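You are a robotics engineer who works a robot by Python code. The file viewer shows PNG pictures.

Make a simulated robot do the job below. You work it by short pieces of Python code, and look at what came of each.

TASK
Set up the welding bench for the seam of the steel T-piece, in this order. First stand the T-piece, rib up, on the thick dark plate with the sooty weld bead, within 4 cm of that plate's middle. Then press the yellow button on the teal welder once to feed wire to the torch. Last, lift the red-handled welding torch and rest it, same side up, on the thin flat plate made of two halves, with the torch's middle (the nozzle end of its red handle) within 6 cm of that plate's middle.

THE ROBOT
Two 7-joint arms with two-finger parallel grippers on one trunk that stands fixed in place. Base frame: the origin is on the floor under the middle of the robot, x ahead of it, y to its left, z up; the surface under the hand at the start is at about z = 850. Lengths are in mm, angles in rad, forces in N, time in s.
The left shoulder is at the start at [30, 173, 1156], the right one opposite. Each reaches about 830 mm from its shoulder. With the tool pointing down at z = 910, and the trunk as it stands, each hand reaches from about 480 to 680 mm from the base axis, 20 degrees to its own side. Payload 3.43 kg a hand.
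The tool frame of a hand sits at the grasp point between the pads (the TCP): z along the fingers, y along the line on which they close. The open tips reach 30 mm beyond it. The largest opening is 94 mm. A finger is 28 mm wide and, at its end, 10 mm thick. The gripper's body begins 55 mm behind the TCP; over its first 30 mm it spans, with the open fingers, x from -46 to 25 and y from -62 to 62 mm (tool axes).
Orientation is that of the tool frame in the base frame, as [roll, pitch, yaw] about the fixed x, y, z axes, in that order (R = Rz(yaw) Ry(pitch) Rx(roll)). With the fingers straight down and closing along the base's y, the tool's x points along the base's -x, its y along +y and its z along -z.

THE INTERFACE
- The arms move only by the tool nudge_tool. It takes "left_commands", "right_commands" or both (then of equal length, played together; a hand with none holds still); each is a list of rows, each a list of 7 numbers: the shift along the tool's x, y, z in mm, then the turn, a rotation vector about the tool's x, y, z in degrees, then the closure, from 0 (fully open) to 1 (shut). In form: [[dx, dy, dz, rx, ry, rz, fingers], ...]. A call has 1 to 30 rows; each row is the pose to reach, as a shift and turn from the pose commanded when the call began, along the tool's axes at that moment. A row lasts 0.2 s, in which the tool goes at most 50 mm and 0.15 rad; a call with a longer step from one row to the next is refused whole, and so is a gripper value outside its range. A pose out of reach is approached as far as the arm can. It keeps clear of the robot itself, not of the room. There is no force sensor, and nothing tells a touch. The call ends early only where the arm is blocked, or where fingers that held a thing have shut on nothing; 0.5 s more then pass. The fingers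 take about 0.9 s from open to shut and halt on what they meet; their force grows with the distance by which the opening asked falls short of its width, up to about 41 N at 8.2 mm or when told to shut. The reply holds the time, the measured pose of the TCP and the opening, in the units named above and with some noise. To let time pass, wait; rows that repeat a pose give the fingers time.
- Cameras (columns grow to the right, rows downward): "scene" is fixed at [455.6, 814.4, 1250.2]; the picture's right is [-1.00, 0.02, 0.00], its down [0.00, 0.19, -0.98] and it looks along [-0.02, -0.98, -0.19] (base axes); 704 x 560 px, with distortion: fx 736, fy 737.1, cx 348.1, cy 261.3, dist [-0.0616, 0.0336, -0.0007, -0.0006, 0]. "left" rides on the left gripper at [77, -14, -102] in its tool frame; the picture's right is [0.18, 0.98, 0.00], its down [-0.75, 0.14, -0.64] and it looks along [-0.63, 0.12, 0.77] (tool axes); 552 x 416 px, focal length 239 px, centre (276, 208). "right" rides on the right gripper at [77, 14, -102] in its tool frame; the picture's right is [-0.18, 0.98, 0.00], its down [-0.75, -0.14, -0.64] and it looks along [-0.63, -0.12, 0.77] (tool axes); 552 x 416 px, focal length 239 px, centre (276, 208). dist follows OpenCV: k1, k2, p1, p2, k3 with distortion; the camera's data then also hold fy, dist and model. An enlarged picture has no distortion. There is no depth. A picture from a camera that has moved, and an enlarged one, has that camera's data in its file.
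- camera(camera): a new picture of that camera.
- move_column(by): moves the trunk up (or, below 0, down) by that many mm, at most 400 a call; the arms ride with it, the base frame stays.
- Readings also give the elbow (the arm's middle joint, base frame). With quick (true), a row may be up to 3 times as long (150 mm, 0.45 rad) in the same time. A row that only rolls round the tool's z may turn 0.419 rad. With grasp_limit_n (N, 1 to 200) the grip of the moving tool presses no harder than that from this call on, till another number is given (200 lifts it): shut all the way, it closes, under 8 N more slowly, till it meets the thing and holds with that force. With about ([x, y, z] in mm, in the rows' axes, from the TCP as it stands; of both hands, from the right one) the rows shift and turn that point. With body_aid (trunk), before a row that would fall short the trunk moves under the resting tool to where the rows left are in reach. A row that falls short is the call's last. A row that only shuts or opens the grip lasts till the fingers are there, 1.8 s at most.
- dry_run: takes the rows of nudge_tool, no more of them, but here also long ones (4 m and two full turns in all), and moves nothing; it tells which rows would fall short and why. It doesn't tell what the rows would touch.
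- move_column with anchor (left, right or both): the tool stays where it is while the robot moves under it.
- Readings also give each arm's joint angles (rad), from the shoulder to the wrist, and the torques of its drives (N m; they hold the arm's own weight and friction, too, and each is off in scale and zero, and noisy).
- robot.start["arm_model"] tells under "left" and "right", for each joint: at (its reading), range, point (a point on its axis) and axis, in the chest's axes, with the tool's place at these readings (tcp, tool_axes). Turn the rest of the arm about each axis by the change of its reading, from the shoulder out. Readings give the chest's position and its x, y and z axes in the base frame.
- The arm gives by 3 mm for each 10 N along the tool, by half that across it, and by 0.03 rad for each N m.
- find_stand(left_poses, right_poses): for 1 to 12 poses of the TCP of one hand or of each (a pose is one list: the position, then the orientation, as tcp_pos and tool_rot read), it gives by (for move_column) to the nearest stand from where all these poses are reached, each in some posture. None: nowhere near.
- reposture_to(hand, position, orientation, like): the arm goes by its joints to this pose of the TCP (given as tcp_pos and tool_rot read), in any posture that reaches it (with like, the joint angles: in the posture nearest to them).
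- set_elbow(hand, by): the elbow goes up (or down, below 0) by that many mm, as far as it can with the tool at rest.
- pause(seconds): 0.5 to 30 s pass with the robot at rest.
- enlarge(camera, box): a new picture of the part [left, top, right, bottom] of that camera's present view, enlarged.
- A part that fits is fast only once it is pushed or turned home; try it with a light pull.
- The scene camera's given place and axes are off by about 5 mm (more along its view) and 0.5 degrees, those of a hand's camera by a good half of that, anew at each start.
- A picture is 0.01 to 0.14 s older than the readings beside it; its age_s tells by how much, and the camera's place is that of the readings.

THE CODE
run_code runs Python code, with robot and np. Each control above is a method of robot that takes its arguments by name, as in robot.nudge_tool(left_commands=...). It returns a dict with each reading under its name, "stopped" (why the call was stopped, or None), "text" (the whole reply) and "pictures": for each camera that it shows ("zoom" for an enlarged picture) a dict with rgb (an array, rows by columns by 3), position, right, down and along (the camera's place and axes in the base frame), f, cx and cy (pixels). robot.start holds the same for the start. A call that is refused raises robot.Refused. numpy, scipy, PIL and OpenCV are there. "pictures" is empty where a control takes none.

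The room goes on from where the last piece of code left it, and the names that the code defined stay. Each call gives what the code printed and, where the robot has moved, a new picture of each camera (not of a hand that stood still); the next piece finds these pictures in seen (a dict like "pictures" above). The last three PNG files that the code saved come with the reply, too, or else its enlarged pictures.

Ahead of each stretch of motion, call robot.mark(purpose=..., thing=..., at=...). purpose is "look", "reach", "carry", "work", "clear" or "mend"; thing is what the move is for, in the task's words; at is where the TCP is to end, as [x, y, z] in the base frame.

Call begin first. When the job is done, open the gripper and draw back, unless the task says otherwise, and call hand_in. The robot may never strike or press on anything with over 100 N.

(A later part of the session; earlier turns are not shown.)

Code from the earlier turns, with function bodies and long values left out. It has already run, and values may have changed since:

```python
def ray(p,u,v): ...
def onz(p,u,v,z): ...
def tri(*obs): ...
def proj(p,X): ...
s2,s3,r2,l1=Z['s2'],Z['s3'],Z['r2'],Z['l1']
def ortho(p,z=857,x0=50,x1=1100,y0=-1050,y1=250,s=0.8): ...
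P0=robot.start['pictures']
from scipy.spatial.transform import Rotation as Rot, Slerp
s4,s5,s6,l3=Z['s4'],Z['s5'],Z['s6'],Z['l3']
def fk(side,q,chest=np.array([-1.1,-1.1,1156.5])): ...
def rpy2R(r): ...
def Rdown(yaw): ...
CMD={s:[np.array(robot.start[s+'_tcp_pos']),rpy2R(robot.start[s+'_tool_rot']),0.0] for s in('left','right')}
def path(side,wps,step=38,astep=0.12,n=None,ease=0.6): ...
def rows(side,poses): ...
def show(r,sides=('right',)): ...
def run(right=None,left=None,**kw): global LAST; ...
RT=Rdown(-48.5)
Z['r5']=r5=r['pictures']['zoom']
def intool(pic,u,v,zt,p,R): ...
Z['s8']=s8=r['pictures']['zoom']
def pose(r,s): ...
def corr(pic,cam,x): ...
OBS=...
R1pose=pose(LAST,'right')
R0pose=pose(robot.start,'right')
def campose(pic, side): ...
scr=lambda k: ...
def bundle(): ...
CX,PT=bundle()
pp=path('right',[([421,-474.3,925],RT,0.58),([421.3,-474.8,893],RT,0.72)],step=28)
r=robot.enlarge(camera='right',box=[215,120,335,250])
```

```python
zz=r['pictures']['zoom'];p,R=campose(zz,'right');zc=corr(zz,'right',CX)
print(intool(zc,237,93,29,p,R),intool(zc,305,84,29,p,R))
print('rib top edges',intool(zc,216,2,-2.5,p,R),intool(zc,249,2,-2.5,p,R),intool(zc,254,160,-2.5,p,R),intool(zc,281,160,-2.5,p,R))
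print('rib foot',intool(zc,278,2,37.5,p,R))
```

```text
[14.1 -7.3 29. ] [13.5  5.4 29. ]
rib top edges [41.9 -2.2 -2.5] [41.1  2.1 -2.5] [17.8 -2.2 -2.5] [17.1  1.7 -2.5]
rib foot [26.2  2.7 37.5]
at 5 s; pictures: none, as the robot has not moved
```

```python
r=robot.pause(seconds=0.5);show(r);LAST=r
r=robot.enlarge(camera='right',box=[215,120,335,250])
```

```text
t 5.2 stopped None chest [-1.1, -1.1, 1156.5]
right [421.0, -475.7, 892.7] [-3.141, 0.0, 2.295] open 9.4 
 q [0.588, 0.749, -0.108, 1.524, -0.321, 0.681, 0.417] 
 tq [-5.01, -19.73, 0.52, -4.71, 0.03, 0.08, 0.1] elbow [232.6, -376.7, 1309.4]
 err [-0.3 -0.9 -0.3] [-0.02  0.03 -0.01]
at 5 s; pictures: scene, 028_zoom.png
```

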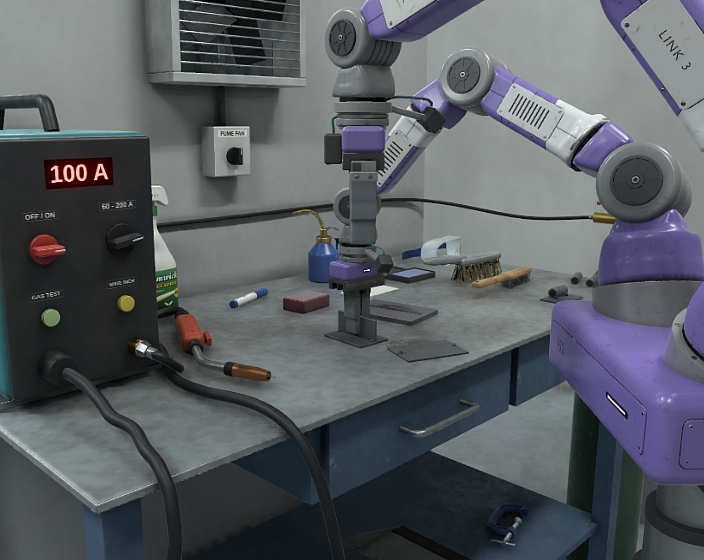

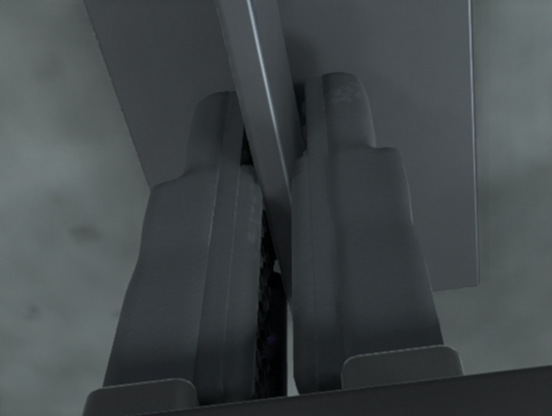

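```python
RP=Rdown(-36)
robot.mark(purpose='carry',thing='steel T-piece',at=[344,-647,903])
pp=path('right',[([420,-478,922],RT,1),([383,-561,940],Rdown(-42),1),([345,-644,928],RP,1),([344,-647,914],RP,1)],step=28)
r=run(right=pp)
r=robot.enlarge(camera='scene',box=[340,255,445,340]);zz=r['pictures']['zoom']
```

```text
t 7.7 stopped None chest [-0.9, -1.5, 1156.4]
right [343.5, -648.7, 911.5] [-3.141, 0.0, 2.511] open 9.4 
 q [0.993, 0.836, 0.04, 1.072, -0.278, 0.958, -0.211] 
 tq [-4.01, -25.01, 0.45, -6.42, 0.07, -0.12, 0.05] elbow [174.8, -444.4, 1259.6]
 err [-0.5 -1.7 -2.5] [-0.03  0.02 -0.13]
at 8 s; pictures: scene, right, 031_zoom.png
```

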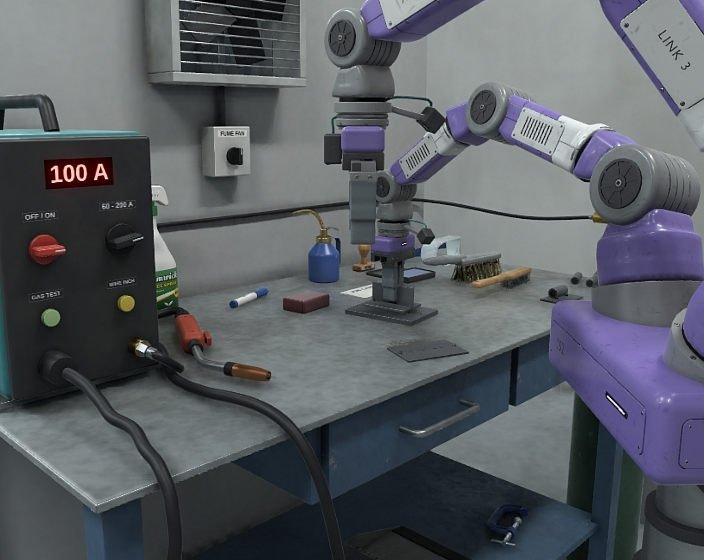

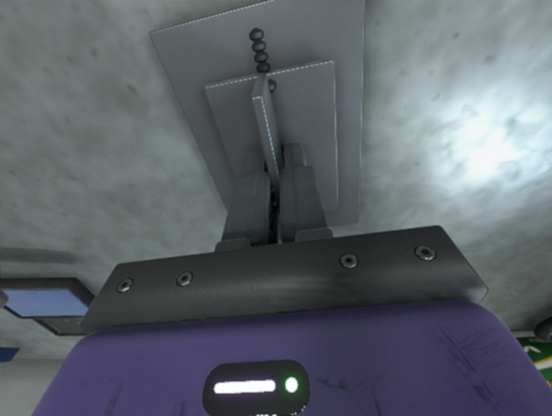

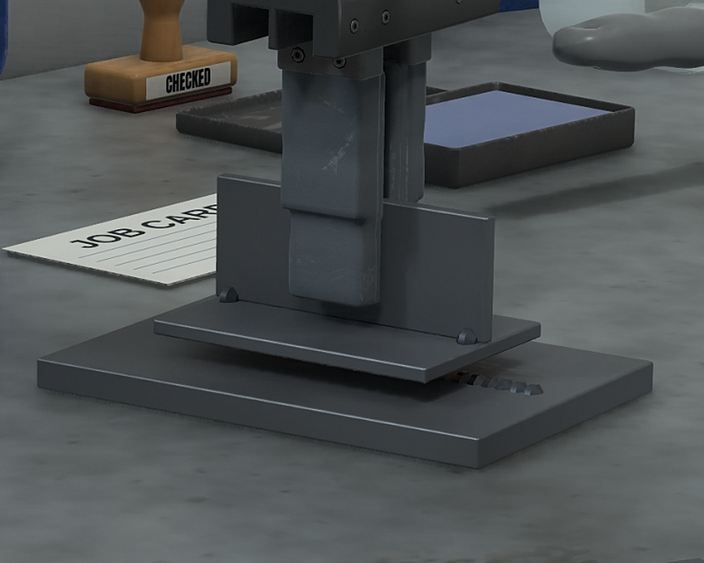

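```python
r=run(right=[(np.array([344,-647,z]),RP,1) for z in(909,905,902.5)])
r=robot.enlarge(camera='scene',box=[340,255,445,340]);zz=r['pictures']['zoom']
C=lambda pic,cam:corr(pic,cam,CX)
print('welder foot',onz(C(s4,'scene'),28,551,850),onz(C(s6,'scene'),143,455,850),onz(C(s6,'scene'),0,493,850))
for z in (856,858,860): print(z,'face bottom',onz(C(s4,'scene'),78,525,z).round(1),onz(C(s6,'scene'),128,425,z).round(1))
print('rear foot corner',onz(C(r5,'right'),470,322,850))
o,d=ray(C(s2,'scene'),98,135)
for y in(-240,-260,-280,-300): print((o+d*(y-o[1])/d[1]).round(1))
```

```text
t 8.6 stopped None chest [-1.0, -1.1, 1156.5]
right [343.5, -647.4, 902.2] [-3.141, -0.002, 2.51] open 9.4 
 q [0.993, 0.855, 0.038, 1.063, -0.278, 0.949, -0.209] 
 tq [-3.92, -22.53, 0.34, -5.36, 0.02, -0.42, 0.1] elbow [178.4, -447.9, 1255.6]
 err [-0.5 -0.4 -0.3] [ 0.04  0.11 -0.19]
welder foot [ 940.17346707 -123.86484682  850.        ] [ 742.09612897 -315.36333639  850.        ] [ 771.61078093 -286.66208661  850.        ]
856 face bottom [ 918.6 -159.1  856. ] [ 747.3 -321.8  856. ]
858 face bottom [ 916.2 -154.1  858. ] [ 745.8 -316.   858. ]
860 face bottom [ 913.8 -149.1  860. ] [ 744.3 -310.2  860. ]
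rear foot corner [ 951.68344803 -537.9223903   850.        ]
[ 769.6 -240.   977.5]
[ 775.5 -260.   972.4]
[ 781.5 -280.   967.3]
[ 787.5 -300.   962.2]
at 9 s; pictures: scene, right, 034_zoom.png
```

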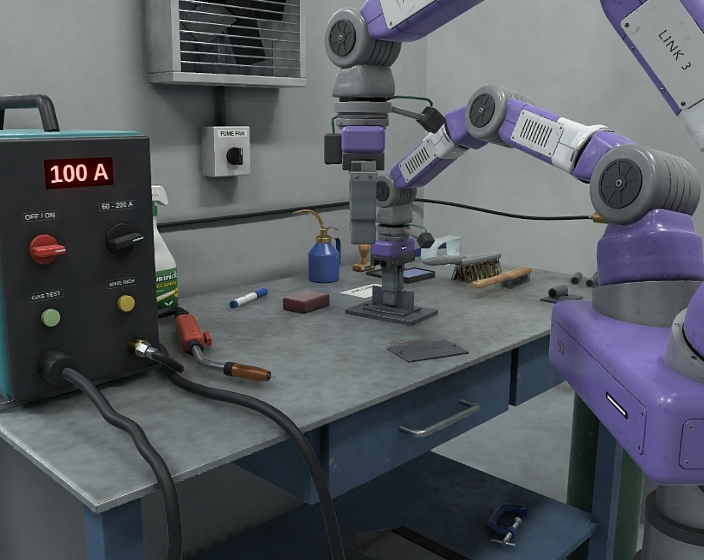

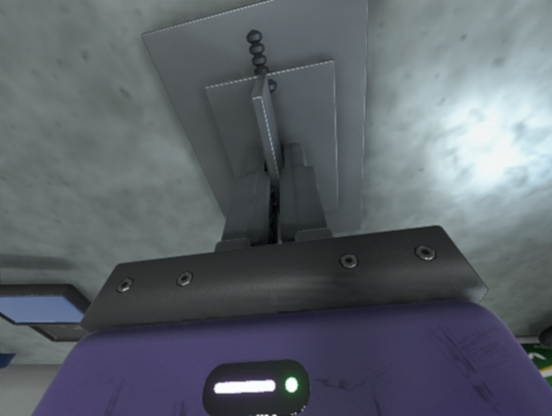

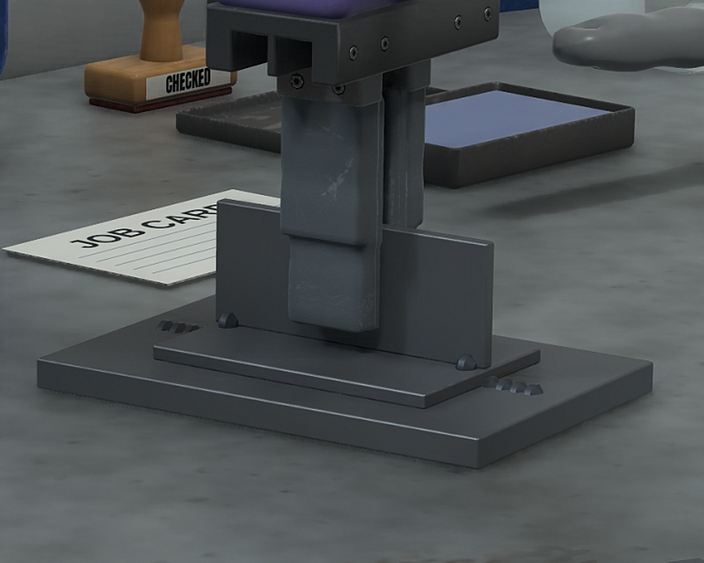

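```python
def Rt(az,phi,rho=0): return Rot.from_euler('ZXY',[az,rho,-phi],degrees=True).as_matrix()@np.diag([-1.,1,-1])
NW=np.array([np.cos(np.radians(-45.8)),np.sin(np.radians(-45.8)),0])
B=np.array([777.7,-267.5,970.5])
o,d=ray(C(s6,'scene'),275,460);tw=np.array([-NW[1],NW[0],0]);print('stub end',(o+d*((B-o)@tw)/(d@tw)).round(0))
RB=Rt(-33,68)
lead=np.array([-7,0,30.])
pre=B-RB@lead-55*NW;print(pre,RB[:,2])
wp=[([344,-647,945],RP,0.6),([385,-590,990],Rt(-36,8),0.7),([560,-330,1005],Rt(-34,45),1),(pre-35*NW+[0,-25,12],Rt(-33,64),1),(pre,RB,1)]
pp=path('right',wp,step=36,astep=0.11)
print(len(pp),robot.dry_run(right_commands=rows('right',pp+[(pre+65*NW,RB,1)]))['text'])
hv=PT['sc1']-PT['sc2'];hv[2]=0;hv/=np.linalg.norm(hv);haz=np.degrees(np.arctan2(hv[1],hv[0]));print(haz)
def pl(p,R): return [*map(float,p),*map(float,Rot.from_matrix(R).as_euler('xyz'))]
for psi,phi,rho in[(10,38,18),(10,38,15),(8,40,14),(10,38,22),(5,38,22)]:
    Rg=Rt(haz+psi,phi,rho);c=PT['sc2']+65*hv;c[2]=869;g=c-23*Rg[:,2];w=g-205*Rg[:,2]
    print(psi,phi,rho,Rg[:,2].round(2),g.round(0),np.hypot(w[0]-29,w[1]+174.5).round(0),w[2].round(0),robot.find_stand(right_poses=[pl(g,Rg)])['text'])
```

```text
stub end [ 673. -160.  903.]
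[ 713.82866437 -211.49232337  975.24791082] [ 0.77760181 -0.50498052 -0.37460659]
24 right hand would fall short: row 19 (row 19: the arm would meet the other arm; short by 9.0 mm and 0.017 rad; another posture of the arm reaches the last pose; with body_aid the robot looks for a place from which the rows are in reach)
-72.11128237317641
10 38 18 [ 0.5  -0.43 -0.75] [ 716. -451.  886.] 613.0 1040.0 by: None
10 38 15 [ 0.47 -0.45 -0.76] [ 717. -451.  887.] 620.0 1043.0 by: None
8 40 14 [ 0.45 -0.5  -0.74] [ 717. -449.  886.] 621.0 1038.0 by: None
10 38 22 [ 0.55 -0.41 -0.73] [ 715. -452.  886.] 605.0 1036.0 by: None
5 38 22 [ 0.51 -0.45 -0.73] [ 716. -451.  886.] 610.0 1036.0 by: None
at 9 s; pictures: scene
```

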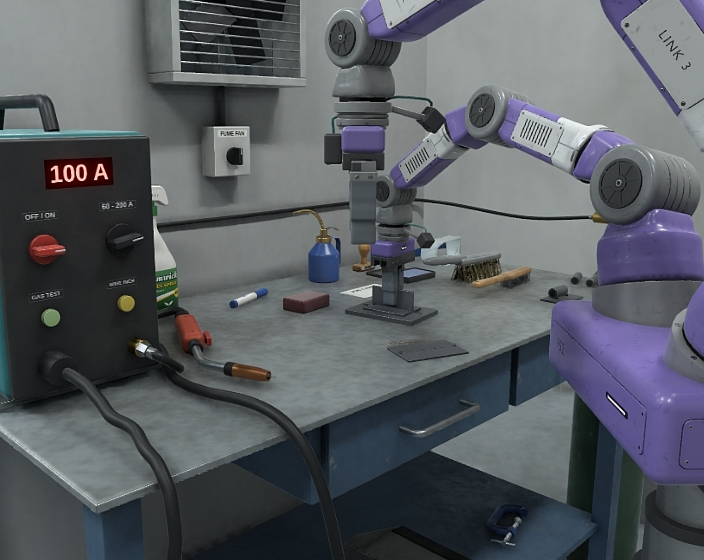

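```python
def onplane(pic,u,v,nrm,off):
    o,d=ray(pic,u,v);return o+d*(off-o@nrm)/(d@nrm)
face=B@NW+12
def wc(X): X=np.array(X);return np.array([(X-B)@tw,face-X@NW,X[2]]).round(1)
S2,S4,S6=C(s2,'scene'),C(s4,'scene'),C(s6,'scene')
cb=onplane(S2,122,285,NW,face);print('conn base',wc(cb))
print('stub end',wc(onplane(S6,275,460,tw,cb@tw)),'stub start',wc(onplane(S6,90,365,tw,cb@tw)))
kb=onplane(S4,286,222,NW,face);print('knob',wc(kb),wc(onplane(S4,303,226,tw,kb@tw)))
print('button base',wc(onplane(S2,89,132,NW,face)),'edge',wc(onplane(S4,348,300,NW,face)),'top',wc(onplane(S4,335,33,NW,face)))
u=np.array([np.cos(np.radians(-22)),np.sin(np.radians(-22)),0])
Rg=Rt(haz+10,38,18)
for dist in(560,580,590,600,605,610,615):
    g=np.array([29,-174.5,1040])+dist*u+205*Rg[:,2]
    print(dist,robot.find_stand(right_poses=[pl(g,Rg)])['text'])
for dist in(590,600,605,610,615,620):
    g=np.array([29,-174.5,1156])+dist*u+205*Rg[:,2]
    print(dist,robot.dry_run(right_commands=rows('right',[(np.array([344,-600,1000.]),RP,1),(g-100*u,Rg,1),(g,Rg,1)]))['text'])
```

```text
conn base [-13.6   0.  896.1]
stub end [-13.6 140.4 894.4] stub start [-13.6  58.4 898.1]
knob [  -3.7    0.  1069.6] [  -3.7   27.8 1069.6]
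button base [ -2.    0.  969.3] edge [-56.4   0.  996.1] top [ -56.9    0.  1221. ]
560 by: -100.0
580 by: -100.0
590 by: -100.0
600 by: None
605 by: None
610 by: None
615 by: None
590 every row is in reach
600 every row is in reach
605 every row is in reach
610 every row is in reach
615 every row is in reach
620 every row is in reach
at 9 s; pictures: scene
```

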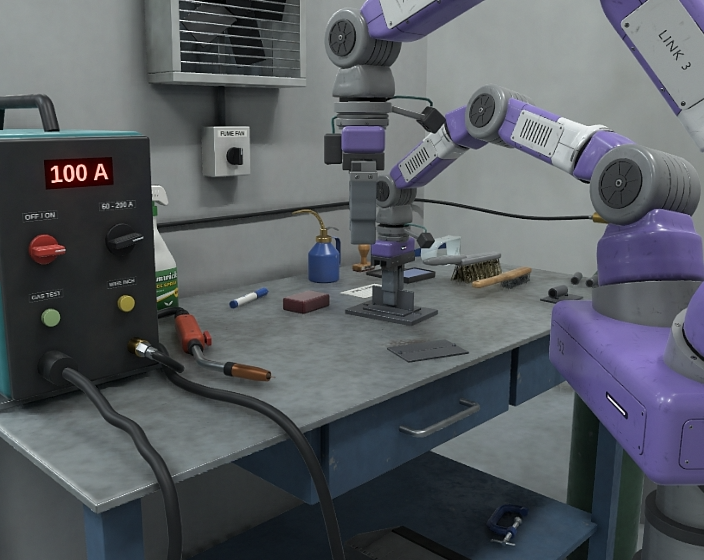

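```python
RB=Rt(-34,63)
pre=B-RB@lead-55*NW
robot.mark(purpose='clear',thing='steel T-piece',at=[346,-644,955])
r=run(right=[(np.array([344,-647,902.5]),RP,0.62)]+[(np.array(q),RP,0.62) for q in([344,-647,922.],[346,-644,955.])])
wp=[([390,-580,995],Rt(-36,8),0.72),([560,-330,1010],Rt(-35,42),1),(pre-35*NW+[0,-25,14],Rt(-34,60),1),(pre,RB,1)]
pp=path('right',wp,step=38,astep=0.11)
lp=path('left',[([400,80,1136],CMD['left'][1],0)],n=10);lp+=[lp[-1]]*(len(pp)-10)
t=robot.dry_run(right_commands=rows('right',pp+[(pre+65*NW,RB,1)]),left_commands=rows('left',lp+[lp[-1]]))['text'];print(len(pp),t)
assert 'short' not in t
robot.mark(purpose='reach',thing='yellow button on the teal welder',at=[float(v) for v in pre.round(0)])
r=run(right=pp,left=lp)
```

```text
t 10.1 stopped None chest [-1.0, -1.1, 1156.4]
right [347.6, -643.7, 954.1] [3.141, 0.0, 2.511] open 36.1 
 q [0.967, 0.757, 0.038, 1.086, -0.269, 1.026, -0.202] 
 tq [-3.28, -20.93, 0.3, -5.9, 0.09, 0.17, 0.05] elbow [170.9, -435.2, 1281.1]
 err [ 1.6  0.3 -0.9] [ 0.03 -0.02 -0.13]
22 every row is in reach
t 16.8 stopped None chest [-1.2, -1.1, 1156.7]
right [714.8, -213.8, 978.7] [3.14, 1.101, 2.544] open 0.1 
 q [-0.449, 1.302, -0.726, 1.257, 1.482, -0.443, -0.742] 
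 tq [-6.56, -19.8, -2.97, -5.44, -0.32, -1.01, 0.11] elbow [327.0, -83.6, 1249.6]
 err [ 0.2 -2.5  0.8] [-0.01 -0.09 -0.16]
left [400.0, 81.1, 1136.4] [3.141, 0.0, -3.141] open 93.9 
 q [-0.457, 0.337, -0.084, 1.881, -0.337, 1.082, 0.56] 
 tq [-2.48, -8.55, 3.59, -6.46, 0.13, 0.09, 0.03] elbow [156.7, 218.1, 1453.8]
 err [0.  1.1 0.4] [0. 0. 0.]
at 17 s; pictures: scene, right, left
```

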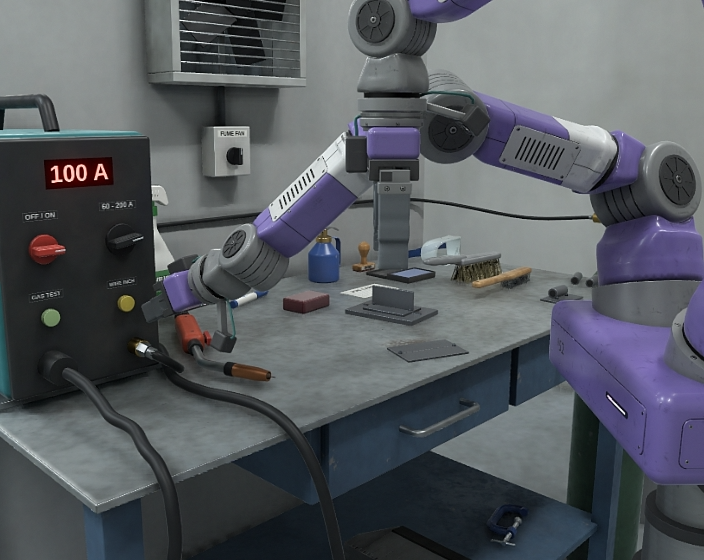

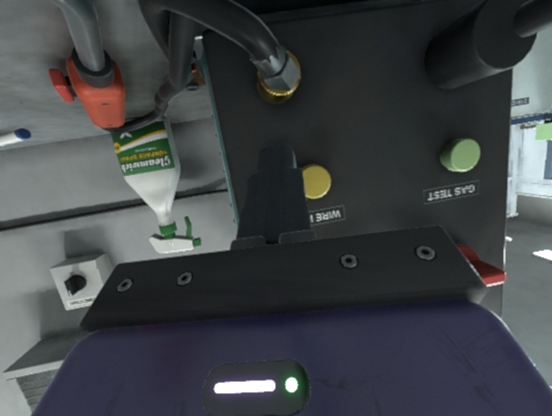

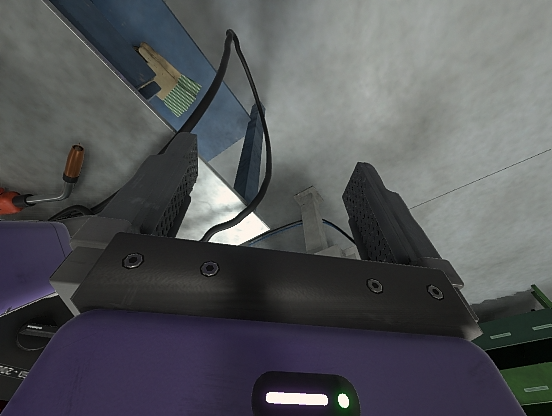

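```python
P2=dict(seen);R2pose=pose(LAST,'right')
r6=robot.enlarge(camera='right',box=[250,125,370,235])['pictures']['zoom']
s9=robot.enlarge(camera='scene',box=[95,265,185,345])['pictures']['zoom']
r7=robot.enlarge(camera='right',box=[30,20,220,170])['pictures']['zoom']
```

```text
at 17 s; pictures: 061_zoom.png, 062_zoom.png, 063_zoom.png
```

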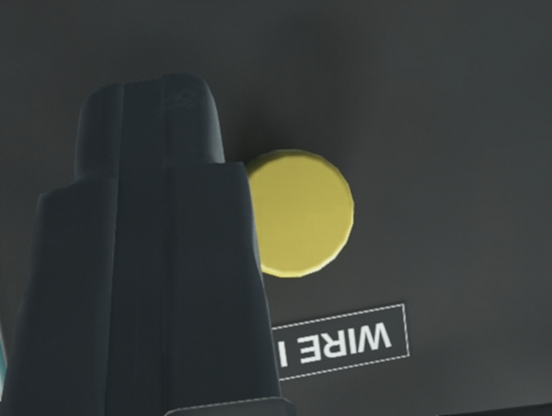

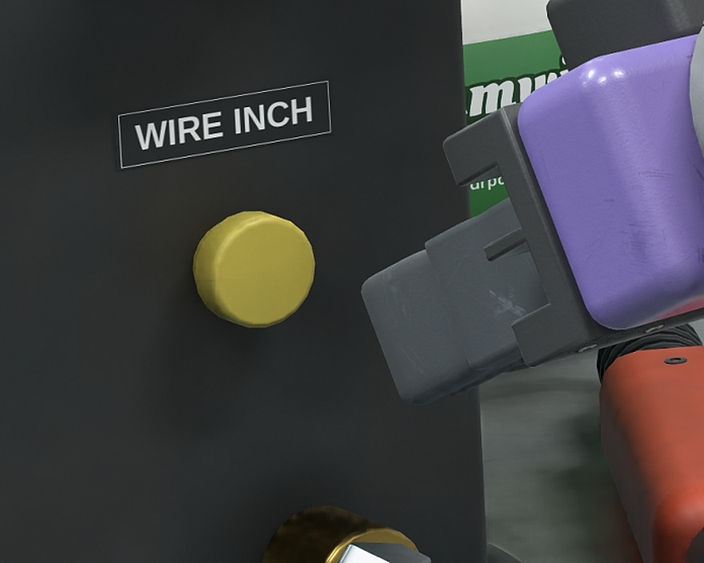

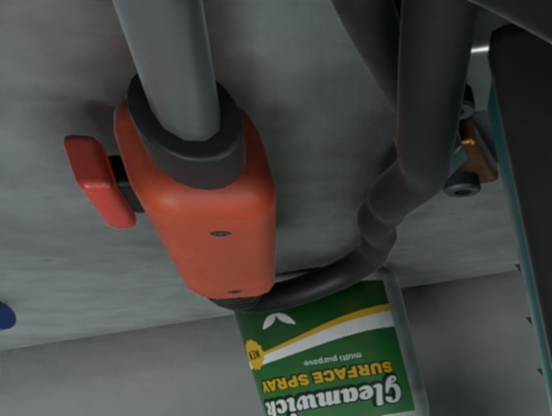

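```python
w0=robot.enlarge(camera='scene',box=[215,345,305,400])['pictures']['zoom']
s10=robot.enlarge(camera='scene',box=[15,275,105,345])['pictures']['zoom']
r8=robot.enlarge(camera='right',box=[400,120,520,215])['pictures']['zoom']
```

```text
at 17 s; pictures: 064_zoom.png, 065_zoom.png, 066_zoom.png
```

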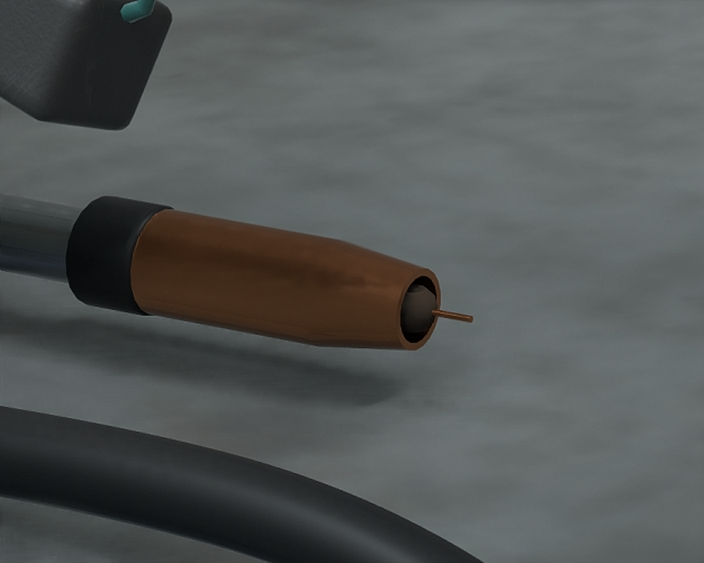

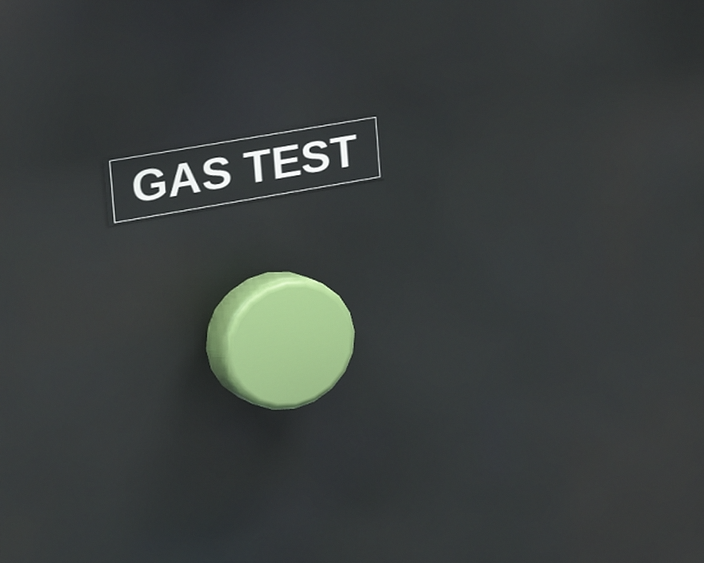

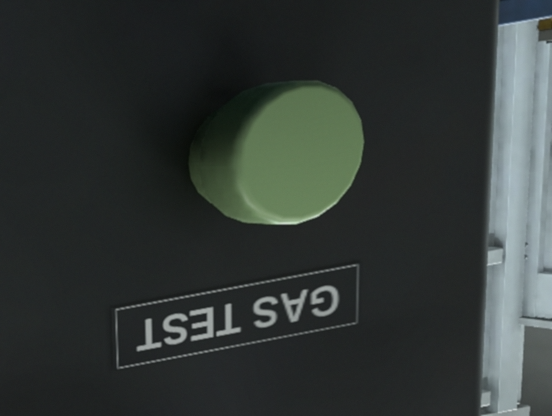

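```python
OBS['yb']=[('scene',s9,264,271,2.5),('right',r6,294,214,2)]
OBS['gb']=[('scene',s10,291,344,2.5),('right',r8,302,153,2)]
OBS['w1']=[('scene',s9,119,115,1),('right',r6,409,356,1)]
OBS['w2']=[('scene',s9,122,168,1),('right',r6,404,304,1)]
OBS['g1']=[('scene',s10,109.5,161,1),('right',r8,357,322,1)]
OBS['g2']=[('scene',s10,114,222.5,1),('right',r8,358.5,265,1)]
OBS['g3']=[('scene',s10,376,117,1),('right',r8,118,368,1)]
OBS['g4']=[('scene',s10,380,177,1),('right',r8,116,309,1)]
OBS['sc1'].append(('right',r7,235,291.5,1.5));OBS['sc2'].append(('right',r7,220,233.5,1.5))
CX,PT=bundle()
for n in['yb','gb','w1','w2','g1','g2','g3','g4']: print(n,wc(PT[n]))
p,R=R2pose
for q in[(-14,10,30),(14,10,30),(-14,0,30),(25,39.8,-64.9),(25,21.8,-64.9)]: print(proj(C(s9,'scene'),p+R@np.array(q)).round(0))
```

```text
cams [[  5.06   1.98 -16.23  -0.16  -0.47  -0.46]
 [ -0.23   1.34   1.95   0.03  -0.59  -0.31]
 [ -1.18  -0.53   2.41   0.02   0.16   0.21]] g [ 24.  -64.1  39.9  21.8  14.    1. ] rms 0.47 max 2.95
T1 [ 415.7 -414.5  853.5]
T2 [ 364.2 -460.   853.4]
R1 [ 388.3 -438.9  893.9]
R2 [ 453.8 -512.8  893.5]
T3 [ 481.5 -487.7  853.5]
T4 [ 429.7 -533.5  854.7]
n1 [ 368.9 -407.6  853.2]
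n2 [ 336.6 -337.2  853.1]
n3 [ 228.5 -384.   853.5]
n4 [ 260.  -456.9  853.3]
k1 [ 311.3 -556.7  858.8]
k2 [ 248.4 -645.8  859.5]
k3 [ 377.9 -739.1  858.3]
sc1 [ 739.8 -494.5  884.2]
sc2 [ 709.  -399.6  884.1]
bc [708.6 123.6 848.1]
yb [ 765.3 -219.8  979. ]
gb [ 846.2 -138.6  979. ]
w1 [ 791.1 -212.1 1014.5]
w2 [ 791.1 -212.  1003.3]
g1 [ 872.5 -131.2 1014.3]
g2 [ 872.6 -131.1 1003.2]
g3 [ 838.5 -165.1 1014.4]
g4 [ 838.5 -165.1 1003.2]
yb [ 24.4  54.8 979. ]
gb [138.9  56.7 979. ]
w1 [  48.2   42.3 1014.5]
w2 [  48.3   42.4 1003.3]
g1 [ 163.    43.6 1014.3]
g2 [ 163.1   43.6 1003.2]
g3 [ 115.    43.1 1014.4]
g4 [ 115.    43.  1003.2]
[353. 274.]
[400. 398.]
[390. 265.]
[587. 340.]
[655. 321.]
at 17 s; pictures: none, as the robot has not moved
```

```python
B=PT['yb'].copy();NW=np.array([np.cos(np.radians(-44.9)),np.sin(np.radians(-44.9)),0]);tw=np.array([-NW[1],NW[0],0]);face=PT['w1']@NW
lead=np.array([-11.5,-6,29.7])
print('now',wc(p+R@lead),'button',wc(B),'cam',wc(p+R@np.array([87,16,-114])))
touch=B+np.array([0,0,2.])-2*tw-RB@lead
robot.mark(purpose='work',thing='yellow button on the teal welder',at=[float(v) for v in (touch+8*NW).round(0)])
a=CMD['right'][0];b=touch-11*NW
pp=[(a+(b-a)*s,RB,1) for s in(0.35,0.8,1.0)]+[(touch+s*NW,RB,1) for s in(-5,0,4,8)]
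r=run(right=pp)
p,R=pose(r,'right');print('tip',wc(p+R@lead))
s11=robot.enlarge(camera='scene',box=[95,265,185,345])['pictures']['zoom']
w1=robot.enlarge(camera='scene',box=[215,345,305,400])['pictures']['zoom']
r9=robot.enlarge(camera='right',box=[220,105,340,215])['pictures']['zoom']
```

```text
now [-31.4  20.6 975.5] button [  0.   12.8 979. ] cam [-42.  194.4 952.7]
t 18.5 stopped None chest [-1.6, 1.3, 1156.7]
right [743.2, -202.0, 984.5] [3.14, 1.1, 2.546] open 0.1 
 q [-0.36, 1.333, -0.614, 1.044, 1.672, -0.504, -1.044] 
 tq [-5.68, -23.36, -3.11, -8.12, -0.78, -1.09, -0.01] elbow [337.6, -103.3, 1230.7]
 err [-3.5  2.2  0.2] [ 0.02 -0.04 -0.04]
tip [ -2.9   8.8 981.3]
at 18 s; pictures: scene, right, 068_zoom.png, 069_zoom.png, 070_zoom.png
```

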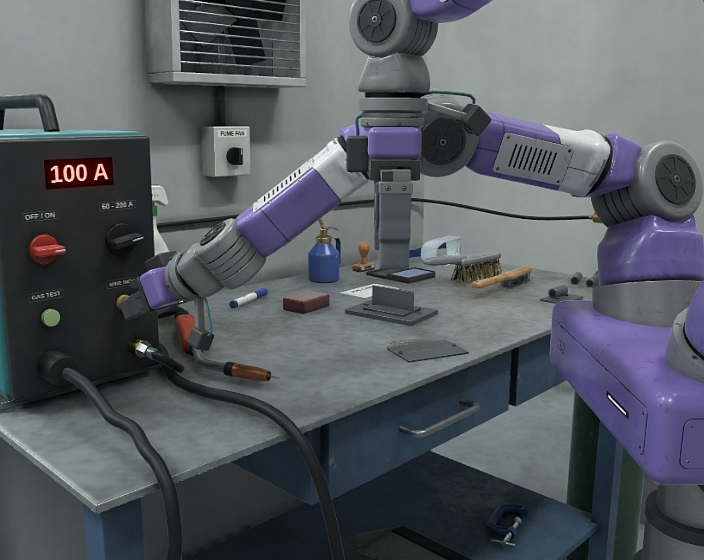

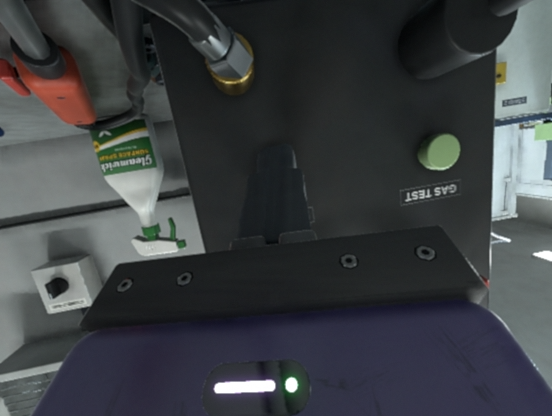

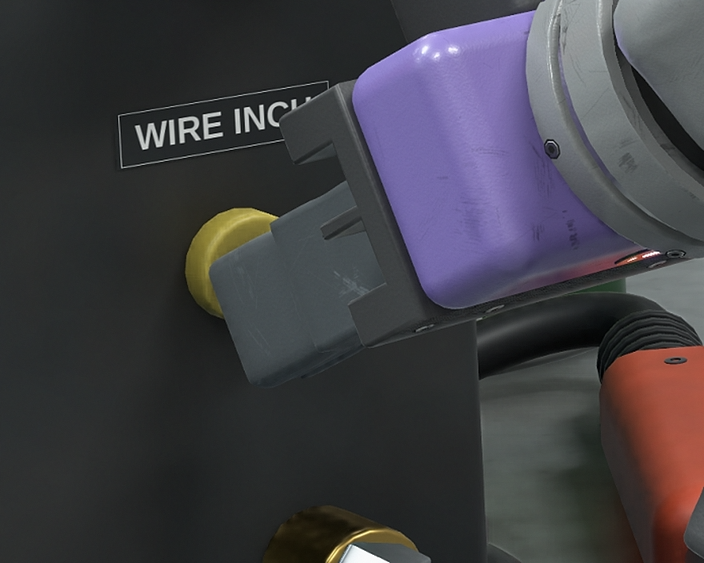

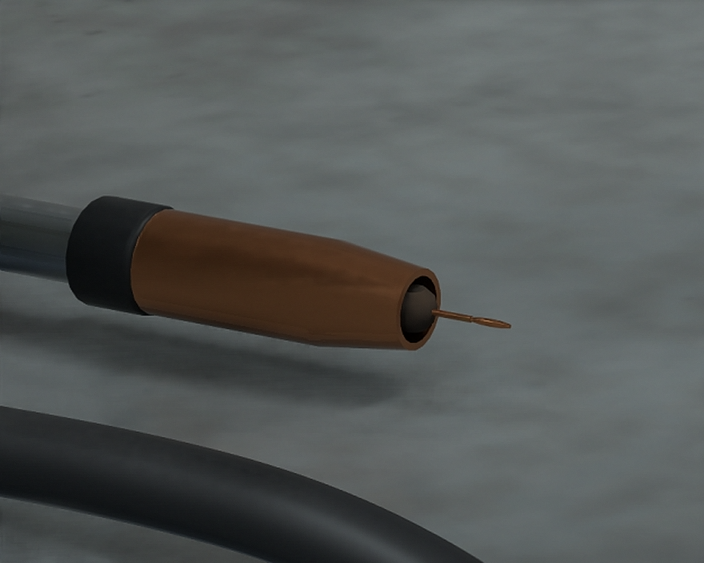

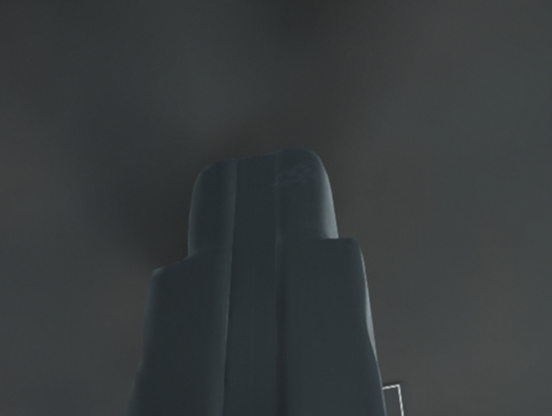

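```python
S2,S4,S6,L3,R7,R5=C(s2,'scene'),C(s4,'scene'),C(s6,'scene'),C(l3,'left'),C(r7,'right'),C(r5,'right')
hv=PT['sc1']-PT['sc2'];hv[2]=0;hv/=np.linalg.norm(hv);haz=np.degrees(np.arctan2(hv[1],hv[0]));nv=np.array([-hv[1],hv[0],0]);O=PT['sc2']*[1,1,0]
def tc(X): X=np.array(X)-O;return np.array([X@hv,X@nv,X[2]]).round(1)
def tw_(q): return O+q[0]*hv+q[1]*nv+[0,0,q[2]]
print(haz)
x=tri((S6,361,340),(L3,490,165),(R7,184,108));print('collar front',tc(x[0]),x[1])
x=tri((S6,420,226),(L3,260,143),(R7,123,226));print('trigger rear top',tc(x[0]),x[1])
x=tri((S6,441,266),(L3,358,134),(R7,96,183));print('trigger front top',tc(x[0]),x[1])
x=tri((C(w0,'scene'),420,309),(C(P2['left'],'left'),78,148));print('nozzle tip',tc(x[0]),x[1])
x=tri((S2,358,340),(C(P2['left'],'left'),66,196));print('bend',tc(x[0]),x[1])
for nm,pic,uv in[('S6 left',S6,(275,310)),('S6 right',S6,(412,290)),('S6 bottom',S6,(310,368)),('S6 top',S6,(340,243)),('R7 near',R7,(116,135)),('R7 far',R7,(275,185))]:
    print(nm,tc(onplane(pic,*uv,hv,O@hv-17)))
for uv in[(420,120),(440,143),(528,78)]: print('trig R5',tc(onplane(R5,*uv,nv,O@nv-29)))
for uv in[(80,205),(420,170)]: print('ends',tc(onplane(L3,*uv,nv,O@nv-12)))
print('welder edge',onplane(S4,348,300,NW,face).round(0),tc(onplane(S4,348,300,NW,face)))
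print('cable',[onz(L3,*uv,858).round(0) for uv in[(0,278),(80,308),(170,315),(270,298),(370,290)]])
print('bottle',onz(L3,104,345,850).round(0),onz(S2,279,147,850).round(0))
print('thin plate',np.mean([PT[k] for k in('n1','n2','n3','n4')],0))
print('block',onz(C(P0['scene'],'scene'),304,314,849).round(0),'marker',onz(S2,470,138,857).round(0))
```

```text
-71.9841419141051
collar front [-4.85e+01 -4.00e-01  8.65e+02] [0.8, 0.2, 1.0]
trigger rear top [ 31.6 -27.9 872.3] [0.4, 0.4, 0.1]
trigger front top [-11.9 -27.4 872.5] [0.9, 0.1, 0.9]
nozzle tip [-214.3  -88.   867.4] [0.4, 0.4]
bend [-1.274e+02  8.000e-01  8.690e+02] [0.7, 0.7]
S6 left [-17.   18.6 866.5]
S6 right [-17.  -18.8 868.8]
S6 bottom [-17.    9.8 849. ]
S6 top [-1.700e+01  4.000e-01  8.841e+02]
R7 near [-17.  -18.5 860. ]
R7 far [-17.   18.9 873.8]
trig R5 [ 30.1 -29.  858. ]
trig R5 [ 31.2 -29.  873.2]
trig R5 [-12.6 -29.  876.2]
ends [122.1 -12.  878.2]
ends [-33.8 -12.  880.6]
welder edge [ 735. -268. 1004.] [-117.    65.9 1004.1]
cable [array([ 814., -604.,  858.]), array([ 830., -577.,  858.]), array([ 827., -536.,  858.]), array([ 806., -484.,  858.]), array([ 791., -435.,  858.])]
bottle [ 867. -588.  850.] [ 798. -694.  850.]
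thin plate [ 298.49657577 -396.41629706  853.27765358]
block [ 526. -645.  849.] marker [ 680. -691.  857.]
at 18 s; pictures: none, as the robot has not moved
```

```python
def toolray(pic,u,v,ps):
    o,d=ray(C(pic,'scene'),u,v);return ps[1].T@(o-ps[0]),ps[1].T@d
A=np.zeros((3,3));b=np.zeros(3)
for o,d in[toolray(s8,512,300,R1pose),toolray(P2['scene'],225,341,R2pose),toolray(P0['scene'],517.5,103.5,R0pose)]:
    M=np.eye(3)-np.outer(d,d);A+=M;b+=M@o
CH=np.linalg.solve(A,b);print('housing centre',CH.round(1))
PHI,RHO=45,9
RG=Rt(haz+12,PHI,RHO);tipc=tw_([64,-0.5,868.5]);G=tipc-30*RG[:,2]
w=G-205*RG[:,2];print('G',G.round(1),'wrist',w.round(0),np.hypot(w[0]-29,w[1]+174.5),'housing',tc(G+RG@CH))
for sy in(-41,-31,31):
    print(sy,[tc(G+RG@np.array([sx,sy,sz])) for sx,sz in[(14,30),(-14,30),(14,5)]])
DZ=np.array([0,0,90.])
PRE=G+np.array([0,0,42.])-14*RG[:,2]*[1,1,0]/np.hypot(*RG[:2,2])
a=CMD['right'][0]
back=[(a-s*NW,RB,1) for s in(12,32)]
save=list(CMD['right']);CMD['right']=list(back[-1])
wp=[([672,-200,995],Rt(-35,61),1),([640,-285,1012],Rt(-43,55,3),0.6),([668,-380,1021],Rt(-54,48,7),0.34),(PRE+DZ,RG,0.34)]
pp=path('right',wp,step=36,astep=0.09)
# clearance of fingers and body from the welder's corner
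cn=np.array([735,-268,0.])
for p_,R_,g_ in pp:
    w_=47*(1-g_)+12
    pts=[p_+R_@np.array([x,y,z]) for x in(-14,14) for y in(-w_,0,w_) for z in(30,0,-30)]+[p_+R_@np.array([x,y,z]) for x in(-50,25) for y in(-62,-30,0,30,62) for z in(-55,-85,-120)]
    print(round(min(np.hypot(max(0,-(q-cn)@NW),max(0,-(q-cn)@tw)) for q in pts)),end=' ')
CMD['right']=save
PC=np.mean([PT[k] for k in('n1','n2','n3','n4')],0)
def place(az,hc=59,nc=4):
    h=np.array([np.cos(np.radians(az)),np.sin(np.radians(az)),0]);n=np.array([-h[1],h[0],0]);R_=Rt(az,PHI,0)
    return PC*[1,1,0]+hc*h+nc*n+[0,0,873]-30*R_[:,2],R_
print(len(pp))
for az in(-8,0,10):
    F,RF=place(az)
    seq=back+pp+[(G+DZ,RG,0.34),(G+DZ+[-30,8,45],Rt(-60,45,4),1),(np.array([540,-400,950])+DZ,Rt(-35,45,0),1),(F+DZ+[10,0,45],RF,1),(F+DZ,RF,1)]
    print(az,F.round(0),robot.dry_run(right_commands=rows('right',seq))['text'])
```

```text
housing centre [  84.6   14.9 -112.8]
G [ 714.8 -443.9  889.5] wrist [ 623. -330. 1033.] 613.6043891714895 housing [-95.  -25.8 911.5]
-41 [array([ 62.4, -40.7, 852.3]), array([ 82.4, -39.6, 871.9]), array([ 45.7, -47. , 869.8])]
-31 [array([ 60.4, -31. , 853.9]), array([ 80.4, -29.9, 873.4]), array([ 43.6, -37.4, 871.3])]
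31 [array([ 47.6,  28.9, 863.6]), array([ 67.6,  30. , 883.1]), array([ 30.9,  22.5, 881. ])]
43 53 58 57 51 55 57 64 61 63 62 62 12
-8 [ 336. -398.  894.] every row is in reach
0 [ 336. -392.  894.] every row is in reach
10 [ 335. -386.  894.] every row is in reach
at 18 s; pictures: scene
```

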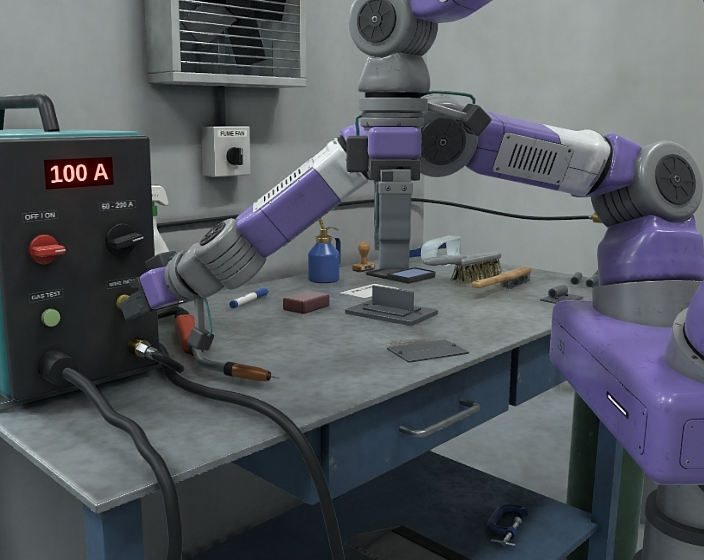

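```python
tipc=tw_([64,-0.5,872.5]);G=tipc-30*RG[:,2]
robot.mark(purpose='clear',thing='yellow button on the teal welder',at=[float(v) for v in back[-1][0].round(0)])
r=run(right=back)
robot.mark(purpose='reach',thing='red-handled welding torch',at=[float(v) for v in G.round(0)])
r=run(right=pp)
assert r['stopped'] is None
r=robot.move_column(by=-90);LAST=r
for s in('left','right'): CMD[s][0]=CMD[s][0]-DZ
show(r,('right','left'))
```

```text
t 19.3 stopped None chest [0.4, 0.4, 1156.7]
right [723.8, -183.6, 983.5] [3.137, 1.1, 2.547] open 0.1 
 q [-0.445, 1.311, -0.649, 1.173, 1.606, -0.513, -0.909] 
 tq [-7.5, -21.31, -2.58, -5.3, -0.41, -0.95, 0.14] elbow [327.2, -83.3, 1249.3]
 err [-0.2 -2.  -0.8] [ 0.08 -0.09  0.17]
t 22.1 stopped None chest [0.3, 0.5, 1156.9]
right [705.7, -432.2, 1019.3] [2.926, 0.767, 1.942] open 61.6 
 q [0.143, 1.121, -0.234, 0.759, 2.208, -0.7, -1.724] 
 tq [-8.06, -23.02, -0.61, -6.51, -0.48, 0.54, 0.11] elbow [330.1, -260.5, 1241.1]
 err [-0.3  0.8 -2.2] [ 0.26  0.31 -0.05]
t 23.7 stopped None chest [0.7, 0.3, 1066.6]
right [705.8, -432.9, 932.8] [2.922, 0.77, 1.941] open 61.6 
 q [0.127, 1.121, -0.271, 0.761, 2.246, -0.689, -1.737] 
 tq [-6.87, -22.04, -0.8, -7.17, -0.45, 0.55, 0.13] elbow [331.1, -254.3, 1152.3]
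 err [-0.2  0.1  1.3] [0.16 0.09 0.06]
left [400.2, 80.1, 1047.3] [3.141, 0.0, -3.141] open 93.9 
 q [-0.457, 0.339, -0.082, 1.88, -0.339, 1.082, 0.56] 
 tq [-1.84, -8.45, 3.82, -6.17, 0.07, -0.13, 0.14] elbow [159.3, 216.5, 1363.7]
 err [0.2 0.1 1.3] [0. 0. 0.]
at 24 s; pictures: scene, right, left
```

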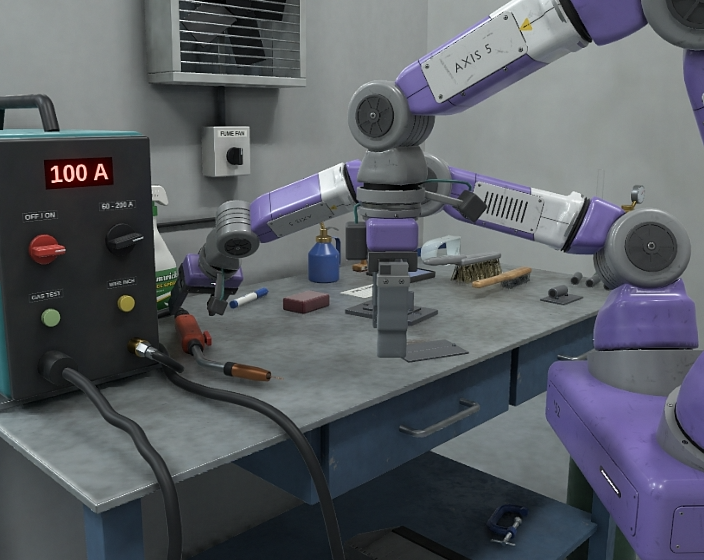

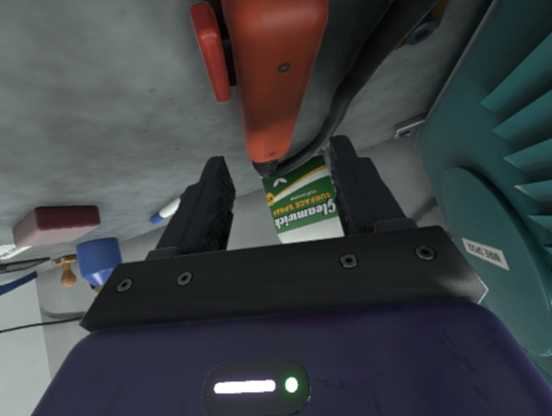

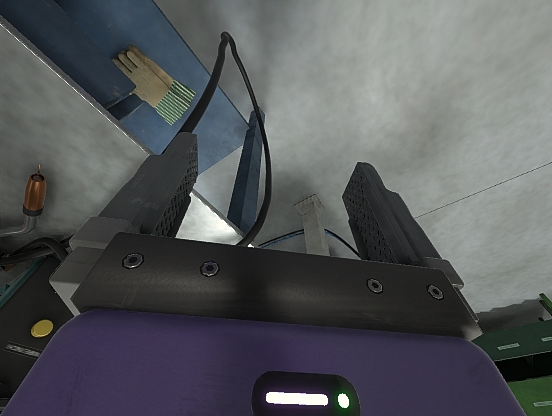

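```python
P3=dict(seen);R3pose=pose(LAST,'right')
r10=robot.enlarge(camera='right',box=[160,0,400,190])['pictures']['zoom']
s12=robot.enlarge(camera='scene',box=[150,260,260,360])['pictures']['zoom']
R10=C(r10,'right')
for nm,X in[('sc2',PT['sc2']),('sc1',PT['sc1']),('trig rear top',tw_([31.6,-27.9,872.3])),('trig front top',tw_([-11.9,-27.4,872.5]))]: print(nm,proj(R10,X).round(1))
p,R=R3pose
for q in[(14,-31,30),(14,31,30),(14,-41,30),(14,41,30)]: print(q,proj(R10,p+R@np.array(q)).round(0),proj(C(s12,'scene'),p+R@np.array(q)).round(0))
```

```text
sc2 [275.  150.4]
sc1 [255.3 336.9]
trig rear top [147.1 221.8]
trig front top [108.3  74.1]
(14, -31, 30) [149. 342.] [374. 311.]
(14, 31, 30) [377. 303.] [186. 307.]
(14, -41, 30) [115. 348.] [403. 312.]
(14, 41, 30) [416. 297.] [155. 306.]
at 24 s; pictures: 080_zoom.png, 081_zoom.png
```

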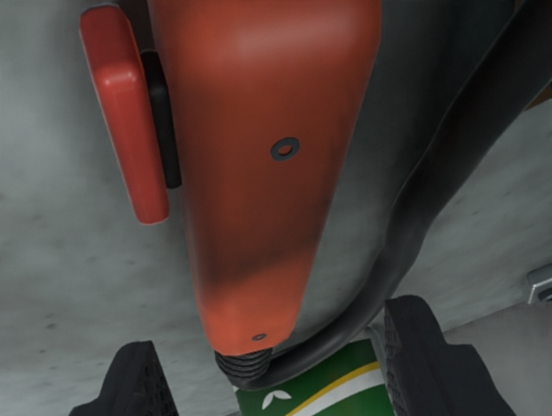

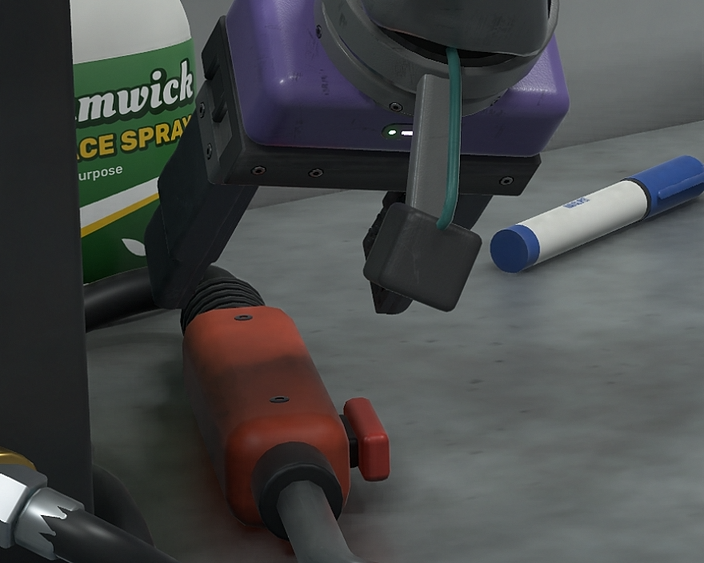

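```python
tipc=tw_([65,1.5,872]);G=tipc-30*RG[:,2]
pp=path('right',[(G+[0,0,18]-3*hv,RG,0.34),(G,RG,0.34)],n=4)
t=robot.dry_run(right_commands=rows('right',pp))['text'];print(t);assert 'short' not in t
r=run(right=pp+[(G,RG,1.0)])
r11=robot.enlarge(camera='right',box=[140,20,420,250])['pictures']['zoom']
s13=robot.enlarge(camera='scene',box=[150,270,310,400])['pictures']['zoom']
```

```text
every row is in reach
t 26.6 stopped None chest [-0.6, 0.4, 1066.6]
right [716.6, -442.3, 898.3] [2.928, 0.778, 1.942] open 39.7 
 q [0.197, 1.269, -0.22, 0.545, 2.255, -0.724, -1.801] 
 tq [-4.88, -19.73, -0.34, -4.65, 0.04, 0.86, -0.02] elbow [339.6, -261.8, 1100.2]
 err [-0.4  2.   5.3] [-0.36  0.16 -0.13]
at 27 s; pictures: scene, right, 084_zoom.png, 085_zoom.png
```

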